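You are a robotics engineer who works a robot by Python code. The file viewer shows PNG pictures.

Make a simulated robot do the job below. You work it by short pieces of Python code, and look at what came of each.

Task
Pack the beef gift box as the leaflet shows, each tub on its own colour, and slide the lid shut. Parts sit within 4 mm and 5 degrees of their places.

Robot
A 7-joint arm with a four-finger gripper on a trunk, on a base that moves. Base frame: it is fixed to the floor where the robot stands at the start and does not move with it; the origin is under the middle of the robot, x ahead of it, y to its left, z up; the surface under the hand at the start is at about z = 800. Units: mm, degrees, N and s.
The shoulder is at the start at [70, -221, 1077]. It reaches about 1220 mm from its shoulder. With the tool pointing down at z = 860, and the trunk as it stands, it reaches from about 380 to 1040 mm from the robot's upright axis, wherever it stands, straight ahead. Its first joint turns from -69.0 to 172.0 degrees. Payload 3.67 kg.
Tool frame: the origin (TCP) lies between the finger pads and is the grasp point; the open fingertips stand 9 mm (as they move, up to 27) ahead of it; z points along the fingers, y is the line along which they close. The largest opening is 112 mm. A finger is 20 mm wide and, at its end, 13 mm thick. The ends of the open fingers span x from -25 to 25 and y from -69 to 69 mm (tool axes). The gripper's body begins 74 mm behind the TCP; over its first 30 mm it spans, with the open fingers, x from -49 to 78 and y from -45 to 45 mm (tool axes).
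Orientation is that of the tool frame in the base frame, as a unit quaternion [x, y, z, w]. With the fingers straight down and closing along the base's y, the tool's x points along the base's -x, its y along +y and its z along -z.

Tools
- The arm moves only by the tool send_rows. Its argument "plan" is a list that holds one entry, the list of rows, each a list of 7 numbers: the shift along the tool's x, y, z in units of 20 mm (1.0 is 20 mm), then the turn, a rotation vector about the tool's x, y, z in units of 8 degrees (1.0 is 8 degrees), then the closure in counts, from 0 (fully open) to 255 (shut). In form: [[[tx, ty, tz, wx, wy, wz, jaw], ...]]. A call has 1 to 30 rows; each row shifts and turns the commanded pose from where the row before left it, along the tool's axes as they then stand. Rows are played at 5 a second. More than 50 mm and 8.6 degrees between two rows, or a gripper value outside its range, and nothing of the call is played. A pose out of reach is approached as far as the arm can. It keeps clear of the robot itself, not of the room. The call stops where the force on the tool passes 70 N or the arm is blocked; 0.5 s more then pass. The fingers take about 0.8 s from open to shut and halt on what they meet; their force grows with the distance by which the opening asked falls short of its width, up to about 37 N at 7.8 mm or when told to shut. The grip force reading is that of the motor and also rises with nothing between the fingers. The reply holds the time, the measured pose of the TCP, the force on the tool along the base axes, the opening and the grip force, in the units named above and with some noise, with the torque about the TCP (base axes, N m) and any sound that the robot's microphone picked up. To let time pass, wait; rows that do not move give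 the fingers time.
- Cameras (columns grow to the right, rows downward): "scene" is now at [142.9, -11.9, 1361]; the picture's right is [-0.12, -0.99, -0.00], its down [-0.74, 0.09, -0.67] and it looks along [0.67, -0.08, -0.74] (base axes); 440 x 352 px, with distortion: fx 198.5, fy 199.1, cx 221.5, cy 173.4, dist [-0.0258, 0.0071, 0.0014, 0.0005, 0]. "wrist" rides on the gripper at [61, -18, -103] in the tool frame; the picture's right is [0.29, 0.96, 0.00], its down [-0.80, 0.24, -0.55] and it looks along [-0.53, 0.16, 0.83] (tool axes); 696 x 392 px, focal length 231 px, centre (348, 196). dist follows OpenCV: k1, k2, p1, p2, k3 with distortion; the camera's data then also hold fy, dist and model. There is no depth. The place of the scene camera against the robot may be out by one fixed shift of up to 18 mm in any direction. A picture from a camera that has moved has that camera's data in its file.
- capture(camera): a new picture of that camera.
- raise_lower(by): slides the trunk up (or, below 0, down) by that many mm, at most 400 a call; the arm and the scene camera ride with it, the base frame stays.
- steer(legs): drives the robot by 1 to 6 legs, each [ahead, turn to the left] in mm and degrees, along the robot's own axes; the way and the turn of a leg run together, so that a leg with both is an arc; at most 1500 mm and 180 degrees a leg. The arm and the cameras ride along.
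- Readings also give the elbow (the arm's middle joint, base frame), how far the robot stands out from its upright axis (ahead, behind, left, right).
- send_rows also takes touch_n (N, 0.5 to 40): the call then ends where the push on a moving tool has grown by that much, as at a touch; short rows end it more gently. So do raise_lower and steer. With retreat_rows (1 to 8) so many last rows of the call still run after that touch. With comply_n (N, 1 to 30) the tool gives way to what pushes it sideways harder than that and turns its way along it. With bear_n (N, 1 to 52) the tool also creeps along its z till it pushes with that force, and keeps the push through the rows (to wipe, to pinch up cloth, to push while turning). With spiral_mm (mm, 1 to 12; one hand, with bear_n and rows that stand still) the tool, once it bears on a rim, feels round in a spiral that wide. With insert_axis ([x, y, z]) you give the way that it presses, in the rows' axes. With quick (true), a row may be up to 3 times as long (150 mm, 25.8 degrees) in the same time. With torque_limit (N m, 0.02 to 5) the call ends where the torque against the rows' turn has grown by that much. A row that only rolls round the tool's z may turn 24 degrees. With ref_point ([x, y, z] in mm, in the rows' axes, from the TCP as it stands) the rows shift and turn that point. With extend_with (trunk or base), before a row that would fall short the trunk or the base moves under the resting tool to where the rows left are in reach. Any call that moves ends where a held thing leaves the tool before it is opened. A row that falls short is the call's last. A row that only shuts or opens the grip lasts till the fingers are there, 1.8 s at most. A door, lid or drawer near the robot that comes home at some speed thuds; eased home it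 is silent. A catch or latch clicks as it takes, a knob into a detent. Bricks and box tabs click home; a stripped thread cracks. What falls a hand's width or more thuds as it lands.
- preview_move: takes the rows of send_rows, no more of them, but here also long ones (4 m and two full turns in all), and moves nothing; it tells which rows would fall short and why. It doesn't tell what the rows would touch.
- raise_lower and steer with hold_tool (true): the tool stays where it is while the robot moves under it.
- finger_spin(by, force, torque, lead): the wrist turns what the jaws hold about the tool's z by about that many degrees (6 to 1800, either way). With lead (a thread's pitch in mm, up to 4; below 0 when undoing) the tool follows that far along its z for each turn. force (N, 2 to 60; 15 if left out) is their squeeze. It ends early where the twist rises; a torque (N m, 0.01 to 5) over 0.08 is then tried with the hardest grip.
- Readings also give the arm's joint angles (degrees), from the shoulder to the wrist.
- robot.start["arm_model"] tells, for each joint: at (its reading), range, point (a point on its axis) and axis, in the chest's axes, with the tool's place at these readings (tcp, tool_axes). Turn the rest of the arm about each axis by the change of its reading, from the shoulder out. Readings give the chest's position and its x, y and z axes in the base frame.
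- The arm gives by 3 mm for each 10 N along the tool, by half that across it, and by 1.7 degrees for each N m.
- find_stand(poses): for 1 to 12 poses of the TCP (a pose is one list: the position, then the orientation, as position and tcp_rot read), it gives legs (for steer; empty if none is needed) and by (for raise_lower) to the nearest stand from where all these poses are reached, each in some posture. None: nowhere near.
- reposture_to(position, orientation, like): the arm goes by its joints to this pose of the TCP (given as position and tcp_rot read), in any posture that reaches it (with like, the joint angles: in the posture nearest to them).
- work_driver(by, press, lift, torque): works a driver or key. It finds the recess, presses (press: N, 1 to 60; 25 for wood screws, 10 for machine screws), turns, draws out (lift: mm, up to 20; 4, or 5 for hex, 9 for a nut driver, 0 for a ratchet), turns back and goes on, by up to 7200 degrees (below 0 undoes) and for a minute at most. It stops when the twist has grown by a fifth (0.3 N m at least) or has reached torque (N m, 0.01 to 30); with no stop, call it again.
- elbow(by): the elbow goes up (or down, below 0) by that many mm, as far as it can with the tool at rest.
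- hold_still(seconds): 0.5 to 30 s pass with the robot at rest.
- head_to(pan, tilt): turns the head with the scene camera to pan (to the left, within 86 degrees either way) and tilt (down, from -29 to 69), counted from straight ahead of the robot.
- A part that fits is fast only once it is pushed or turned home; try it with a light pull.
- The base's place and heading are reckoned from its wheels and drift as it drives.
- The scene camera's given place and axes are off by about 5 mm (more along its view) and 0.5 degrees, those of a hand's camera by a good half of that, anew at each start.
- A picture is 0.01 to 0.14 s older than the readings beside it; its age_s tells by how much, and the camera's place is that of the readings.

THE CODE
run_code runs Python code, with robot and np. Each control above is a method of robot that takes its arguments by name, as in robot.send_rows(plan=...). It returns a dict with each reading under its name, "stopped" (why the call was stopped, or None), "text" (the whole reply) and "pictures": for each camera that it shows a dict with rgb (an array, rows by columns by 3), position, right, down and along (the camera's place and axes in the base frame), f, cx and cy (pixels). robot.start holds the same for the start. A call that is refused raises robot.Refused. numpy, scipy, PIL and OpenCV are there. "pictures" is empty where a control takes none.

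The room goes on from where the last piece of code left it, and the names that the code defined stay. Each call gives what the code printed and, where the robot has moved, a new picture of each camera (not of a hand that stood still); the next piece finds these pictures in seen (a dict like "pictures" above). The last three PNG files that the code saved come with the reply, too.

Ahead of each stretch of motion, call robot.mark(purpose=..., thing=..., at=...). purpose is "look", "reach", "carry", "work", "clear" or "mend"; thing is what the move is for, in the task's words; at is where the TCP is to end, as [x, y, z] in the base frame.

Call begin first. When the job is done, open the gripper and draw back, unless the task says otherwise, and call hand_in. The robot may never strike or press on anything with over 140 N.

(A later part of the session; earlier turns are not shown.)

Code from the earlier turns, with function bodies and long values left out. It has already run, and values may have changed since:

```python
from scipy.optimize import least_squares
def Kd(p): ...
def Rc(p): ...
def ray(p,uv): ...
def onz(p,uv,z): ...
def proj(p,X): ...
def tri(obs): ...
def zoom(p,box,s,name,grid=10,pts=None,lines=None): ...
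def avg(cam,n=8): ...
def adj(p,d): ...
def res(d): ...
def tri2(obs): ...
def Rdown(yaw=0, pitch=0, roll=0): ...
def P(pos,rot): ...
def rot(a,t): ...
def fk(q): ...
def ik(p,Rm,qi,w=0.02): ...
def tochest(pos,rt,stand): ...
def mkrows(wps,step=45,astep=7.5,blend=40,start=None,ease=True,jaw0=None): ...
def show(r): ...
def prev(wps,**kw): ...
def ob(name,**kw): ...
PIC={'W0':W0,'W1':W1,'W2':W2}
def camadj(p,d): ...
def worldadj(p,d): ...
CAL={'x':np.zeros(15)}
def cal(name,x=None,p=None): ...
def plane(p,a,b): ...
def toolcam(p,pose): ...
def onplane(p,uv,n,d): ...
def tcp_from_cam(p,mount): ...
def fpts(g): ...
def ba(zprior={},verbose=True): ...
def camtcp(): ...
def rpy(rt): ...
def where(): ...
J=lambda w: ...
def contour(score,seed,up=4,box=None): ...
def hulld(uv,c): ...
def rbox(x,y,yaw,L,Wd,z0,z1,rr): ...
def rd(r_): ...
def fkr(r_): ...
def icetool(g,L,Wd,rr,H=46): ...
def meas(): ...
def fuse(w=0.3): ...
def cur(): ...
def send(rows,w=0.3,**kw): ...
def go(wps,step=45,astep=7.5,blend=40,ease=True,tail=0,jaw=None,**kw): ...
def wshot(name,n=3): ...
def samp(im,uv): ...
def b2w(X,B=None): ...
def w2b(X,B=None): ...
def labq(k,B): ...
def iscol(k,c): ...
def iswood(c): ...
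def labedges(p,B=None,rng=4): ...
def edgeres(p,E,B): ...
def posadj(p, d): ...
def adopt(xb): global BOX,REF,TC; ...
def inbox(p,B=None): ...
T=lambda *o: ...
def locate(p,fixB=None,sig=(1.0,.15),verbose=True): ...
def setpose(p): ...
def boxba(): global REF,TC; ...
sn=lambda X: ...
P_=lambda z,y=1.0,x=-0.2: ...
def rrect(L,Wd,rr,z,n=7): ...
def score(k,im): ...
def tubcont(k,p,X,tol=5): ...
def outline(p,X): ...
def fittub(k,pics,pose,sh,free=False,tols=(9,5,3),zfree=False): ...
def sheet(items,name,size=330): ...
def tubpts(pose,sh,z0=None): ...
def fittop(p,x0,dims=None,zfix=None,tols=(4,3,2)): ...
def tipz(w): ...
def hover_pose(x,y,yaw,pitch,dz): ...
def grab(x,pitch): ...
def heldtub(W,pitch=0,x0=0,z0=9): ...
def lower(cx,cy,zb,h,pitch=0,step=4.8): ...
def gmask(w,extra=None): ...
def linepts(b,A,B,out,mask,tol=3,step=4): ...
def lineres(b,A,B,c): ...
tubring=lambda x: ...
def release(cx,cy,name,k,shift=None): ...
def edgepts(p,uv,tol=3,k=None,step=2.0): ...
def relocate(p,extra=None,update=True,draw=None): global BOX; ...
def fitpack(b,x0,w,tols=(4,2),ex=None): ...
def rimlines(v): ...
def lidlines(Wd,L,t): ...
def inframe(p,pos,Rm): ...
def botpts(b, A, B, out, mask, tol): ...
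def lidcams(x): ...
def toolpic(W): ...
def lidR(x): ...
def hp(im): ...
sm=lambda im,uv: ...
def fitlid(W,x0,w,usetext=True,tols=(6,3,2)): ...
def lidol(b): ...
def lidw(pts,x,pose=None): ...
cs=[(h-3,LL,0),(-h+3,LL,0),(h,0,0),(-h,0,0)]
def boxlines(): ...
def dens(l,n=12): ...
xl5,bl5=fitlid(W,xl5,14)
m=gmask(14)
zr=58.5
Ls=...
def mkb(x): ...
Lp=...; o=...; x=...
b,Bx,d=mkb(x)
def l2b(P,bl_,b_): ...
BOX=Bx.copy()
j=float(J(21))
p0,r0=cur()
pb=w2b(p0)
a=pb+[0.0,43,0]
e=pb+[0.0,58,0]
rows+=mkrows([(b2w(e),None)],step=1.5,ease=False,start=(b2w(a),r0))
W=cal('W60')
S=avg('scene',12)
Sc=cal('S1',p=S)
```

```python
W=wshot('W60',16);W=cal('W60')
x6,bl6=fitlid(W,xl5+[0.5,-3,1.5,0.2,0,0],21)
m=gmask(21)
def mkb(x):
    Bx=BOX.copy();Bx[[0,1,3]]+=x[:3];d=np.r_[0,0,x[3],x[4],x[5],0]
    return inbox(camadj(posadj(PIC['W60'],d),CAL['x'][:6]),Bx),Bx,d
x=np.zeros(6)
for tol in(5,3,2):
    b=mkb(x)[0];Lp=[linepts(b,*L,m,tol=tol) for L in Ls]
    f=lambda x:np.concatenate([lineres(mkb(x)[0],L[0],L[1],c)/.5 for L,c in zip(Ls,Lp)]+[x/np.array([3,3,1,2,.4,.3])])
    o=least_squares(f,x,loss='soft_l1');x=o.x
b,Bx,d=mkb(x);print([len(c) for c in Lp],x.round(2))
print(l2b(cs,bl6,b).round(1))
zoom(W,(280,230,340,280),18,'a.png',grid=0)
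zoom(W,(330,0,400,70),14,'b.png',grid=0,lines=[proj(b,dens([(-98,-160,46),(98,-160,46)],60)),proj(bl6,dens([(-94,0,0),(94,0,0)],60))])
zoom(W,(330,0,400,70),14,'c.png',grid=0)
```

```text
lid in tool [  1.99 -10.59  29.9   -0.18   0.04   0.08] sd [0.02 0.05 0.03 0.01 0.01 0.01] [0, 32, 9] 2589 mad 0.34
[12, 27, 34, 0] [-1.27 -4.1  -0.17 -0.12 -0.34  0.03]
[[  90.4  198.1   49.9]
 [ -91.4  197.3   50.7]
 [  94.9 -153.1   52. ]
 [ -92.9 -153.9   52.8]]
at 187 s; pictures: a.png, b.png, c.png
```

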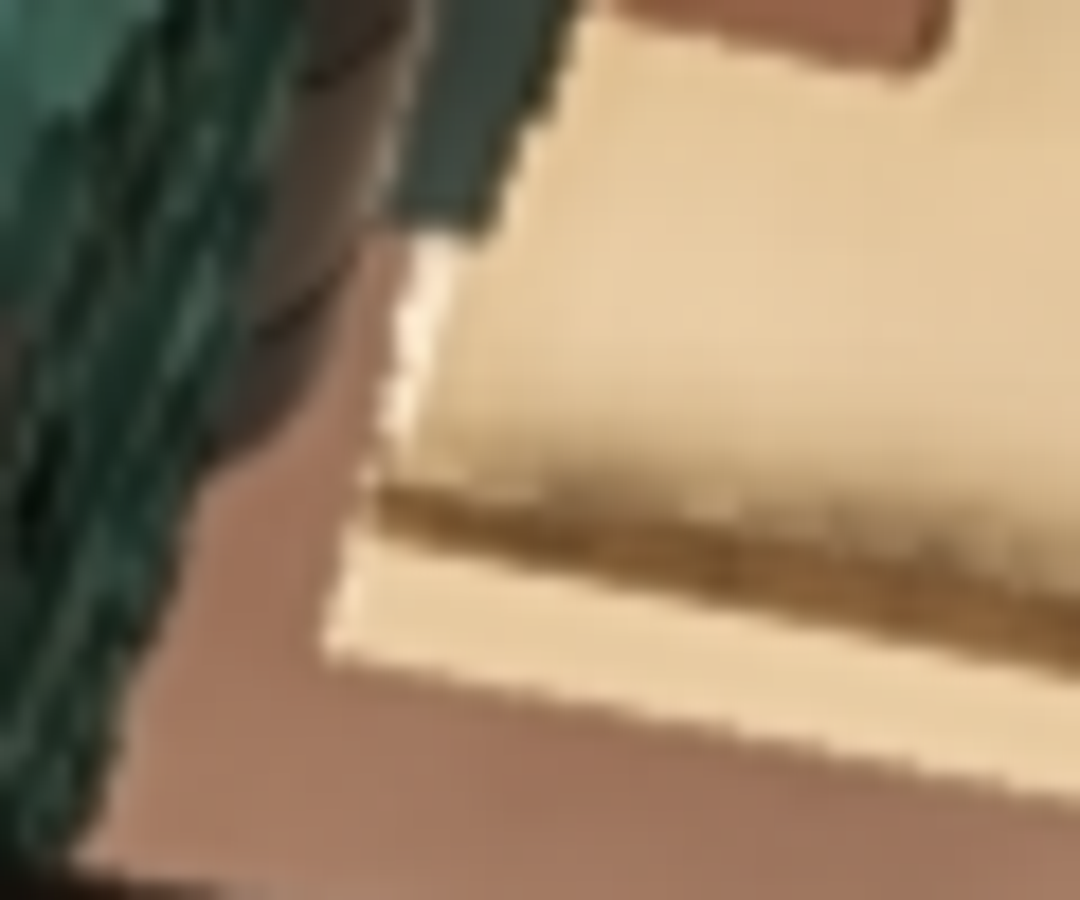

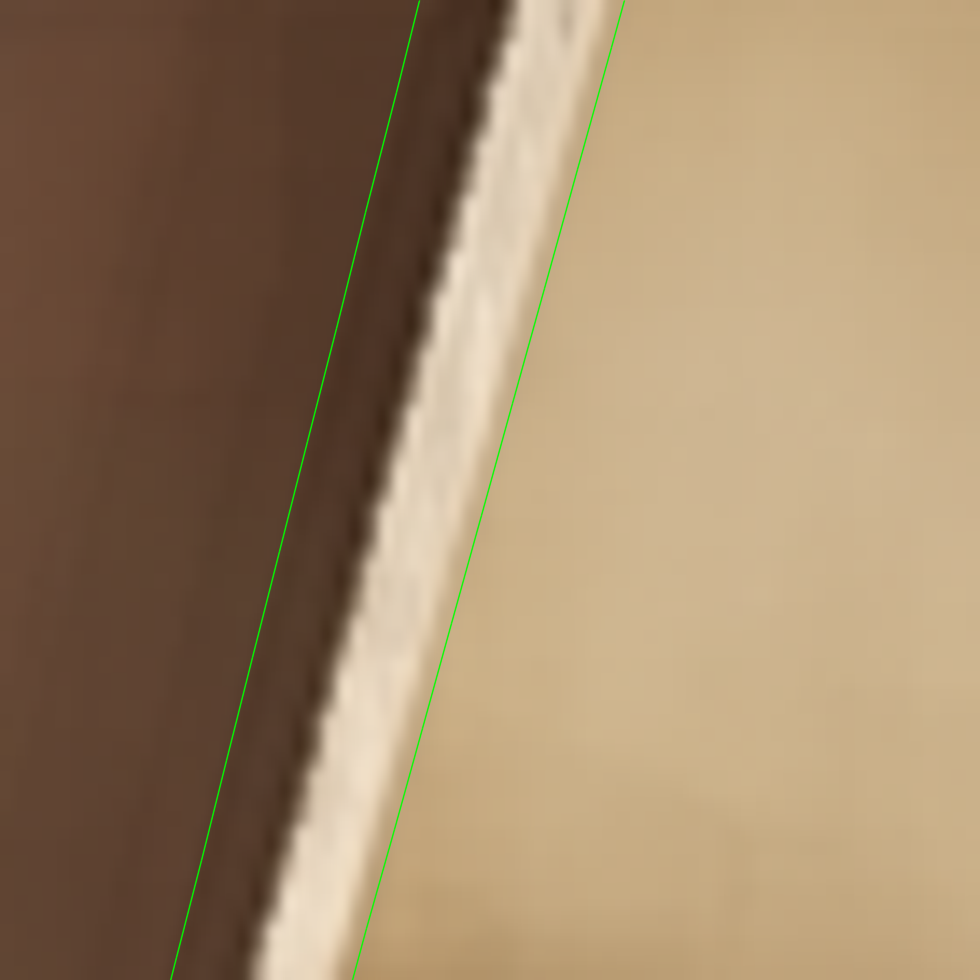

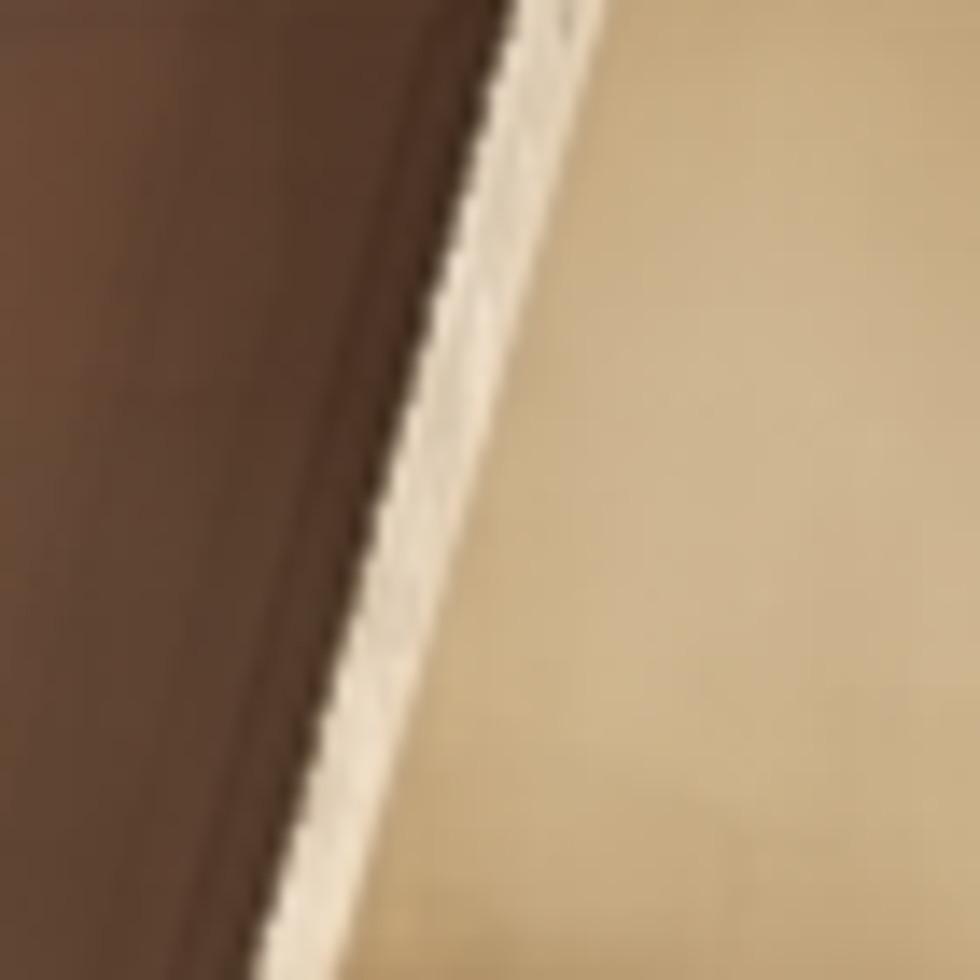

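```python
px=lambda u,v:(280+u/18-.5,230+v/18-.5)
print('lid end edge',[np.round(onz(bl6,px(*q),0),1) for q in[(452,250),(415,450)]])
print('wall end',[np.round(onz(bl6,px(*q),6.5),1) for q in[(368,530),(345,655)]])
px2=lambda u,v:(330+u/14-.5,v/14-.5)
print('near: lid end',[np.round(onz(bl6,px2(*q),0),1) for q in[(608,0),(335,975)]])
print('near: foot of the end wall',[np.round(onz(bl6,px2(*q),-58),1) for q in[(517,0),(250,975)]])
px3=lambda u,v:(570+u/10-.5,270+v/10-.5)
print('end lip top inner',[np.round(onz(bl6,px3(*q),6.5),1) for q in[(612,552),(1255,205)]],'outer',[np.round(onz(bl6,px3(*q),6.5),1) for q in[(680,575),(1255,258)]])
```

```text
lid end edge [array([[77.5, -1.4,  0. ]]), array([[90.6, -0.7,  0. ]])]
wall end [array([[88.9, -2. ,  6.5]]), array([[97.6, -1.5,  6.5]])]
near: lid end [array([[-79.1,  -0.5,   0. ]]), array([[-50.8,  -0.6,   0. ]])]
near: foot of the end wall [array([[-85.9,  -1.8, -58. ]]), array([[-45.2,  -2.3, -58. ]])]
end lip top inner [array([[ 89.6, 346.2,   6.5]]), array([[ 27.5, 345.8,   6.5]])] outer [array([[ 91.1, 357.4,   6.5]]), array([[ 33.3, 354.5,   6.5]])]
at 187 s; pictures: none, as the robot has not moved
```

```python
p0,r0=cur()
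tg=p0+[-45,-55,125]
robot.mark(purpose="clear",thing="lid",at=[float(v) for v in tg])
r=go([(p0+[0,-1.5,4],None,J(34)),(p0+[0,-3,45],None,J(80)),(tg,None,0)],step=28,blend=[2,25],tail=2,w=1.0)
W=wshot('W61',8);W=cal('W61')
zoom(W,(0,0,696,392),2,'a.png',grid=0)
S=avg('scene',12)
zoom(S,(110,40,440,290),4,'b.png',grid=0)
```

```text
t 189.4 pos [ 571.9 -228.8 1014.4] rpy [ 0.46 -0.    0.34] F [0.6, 0.3, 0.1] T [0.0, 0.01, 0.05] w 112.2 ff 0.1 q [161.9, -12.9, -43.7, 135.4, 32.4, -44.7, -41.0] stop None
    ['mean force: [-0.23, 0.05, 0.12]', "joints allow a turn about the tool's z of: [10.0, -150.0]"]
  est [ 571.5 -228.6 1013.7] [ 0.51 -0.09  0.32]  meas-dead [0.1 1.6 0.1] [ 0.32 -0.25  0.05]
at 189 s; pictures: scene, wrist, a.png, b.png
```

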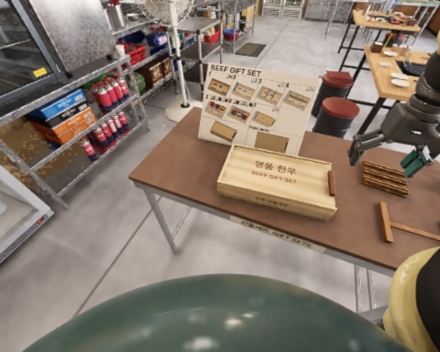

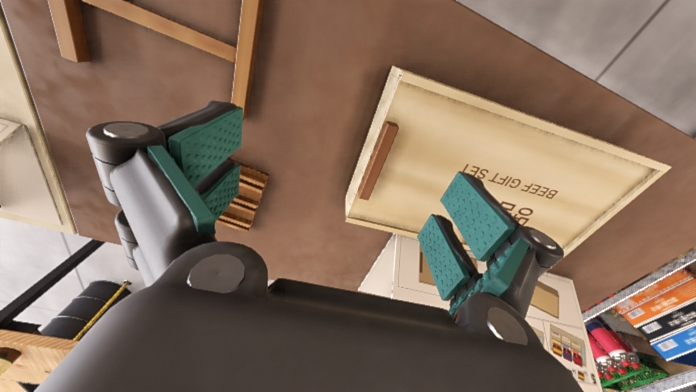

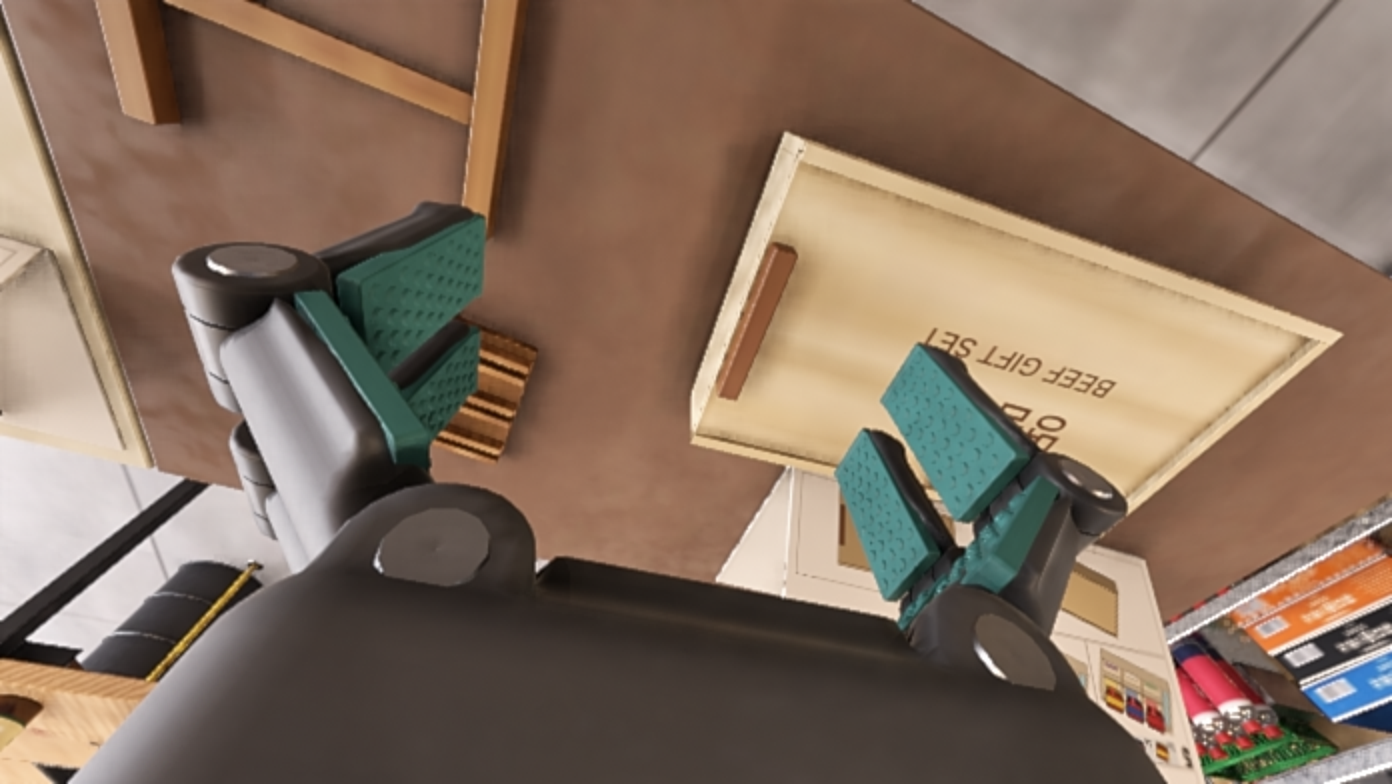

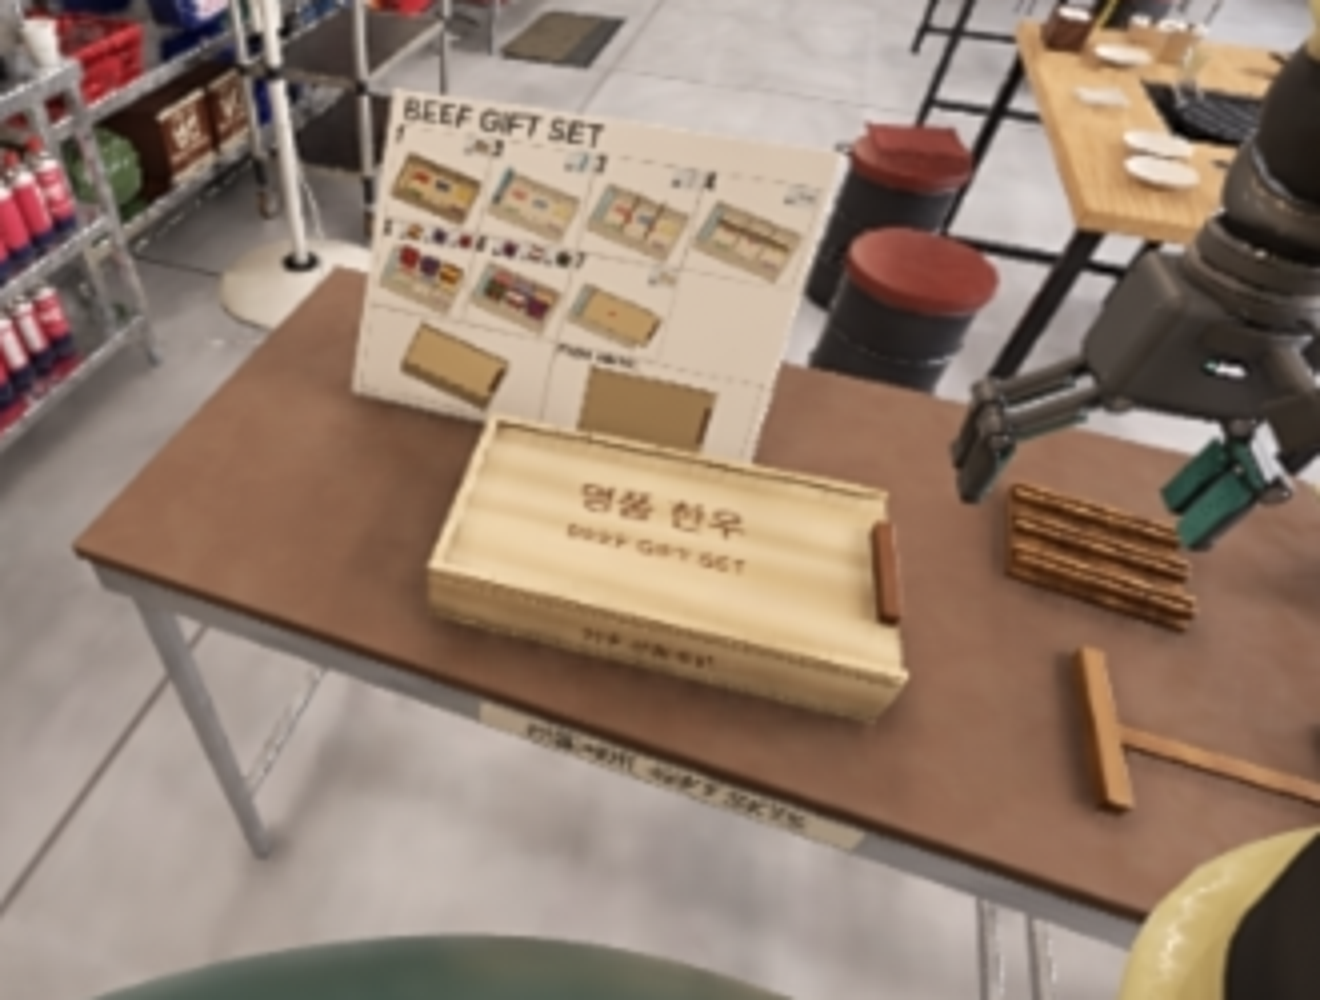

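```python
W=wshot('W61',16)
zoom(W,(335,55,435,235),6,'a.png',grid=0)
zoom(W,(590,130,690,230),9,'b.png',grid=0)
```

```text
at 189 s; pictures: a.png, b.png
```

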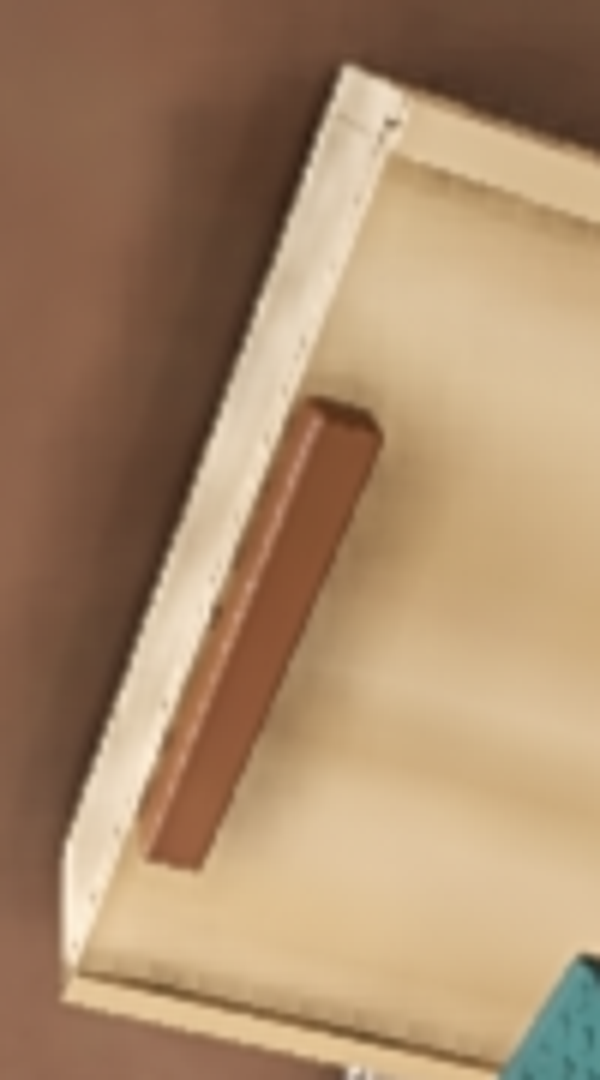

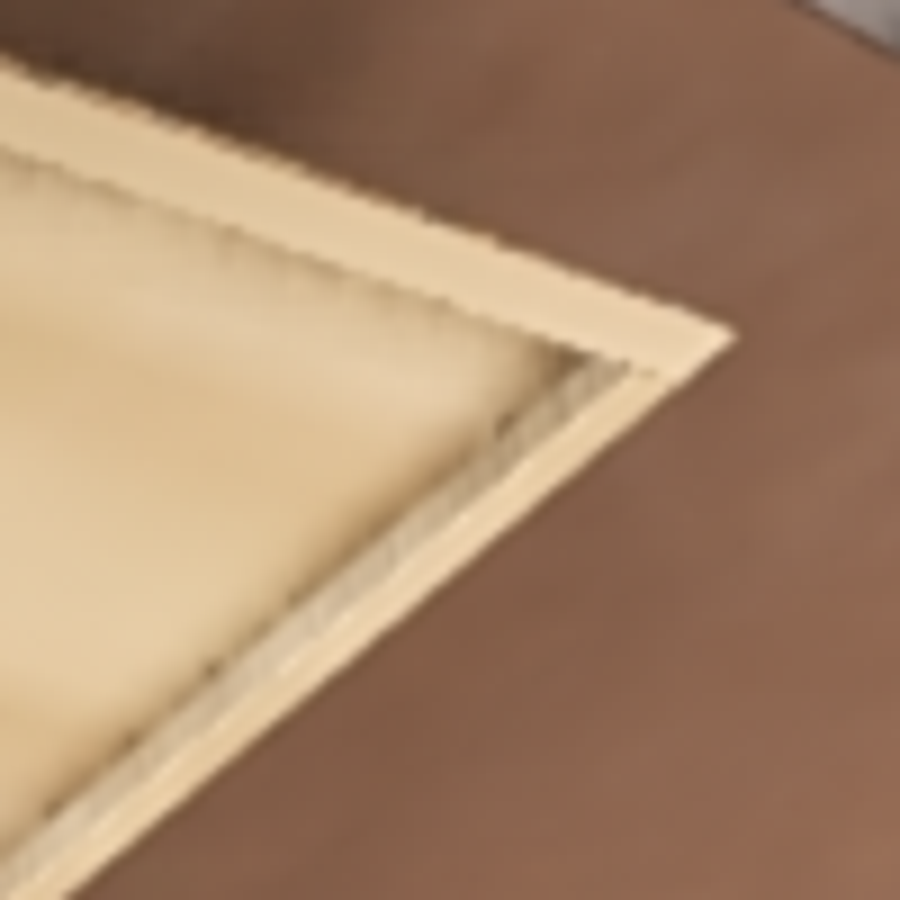

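Request:
hand_in()

```text
Handed in.
```

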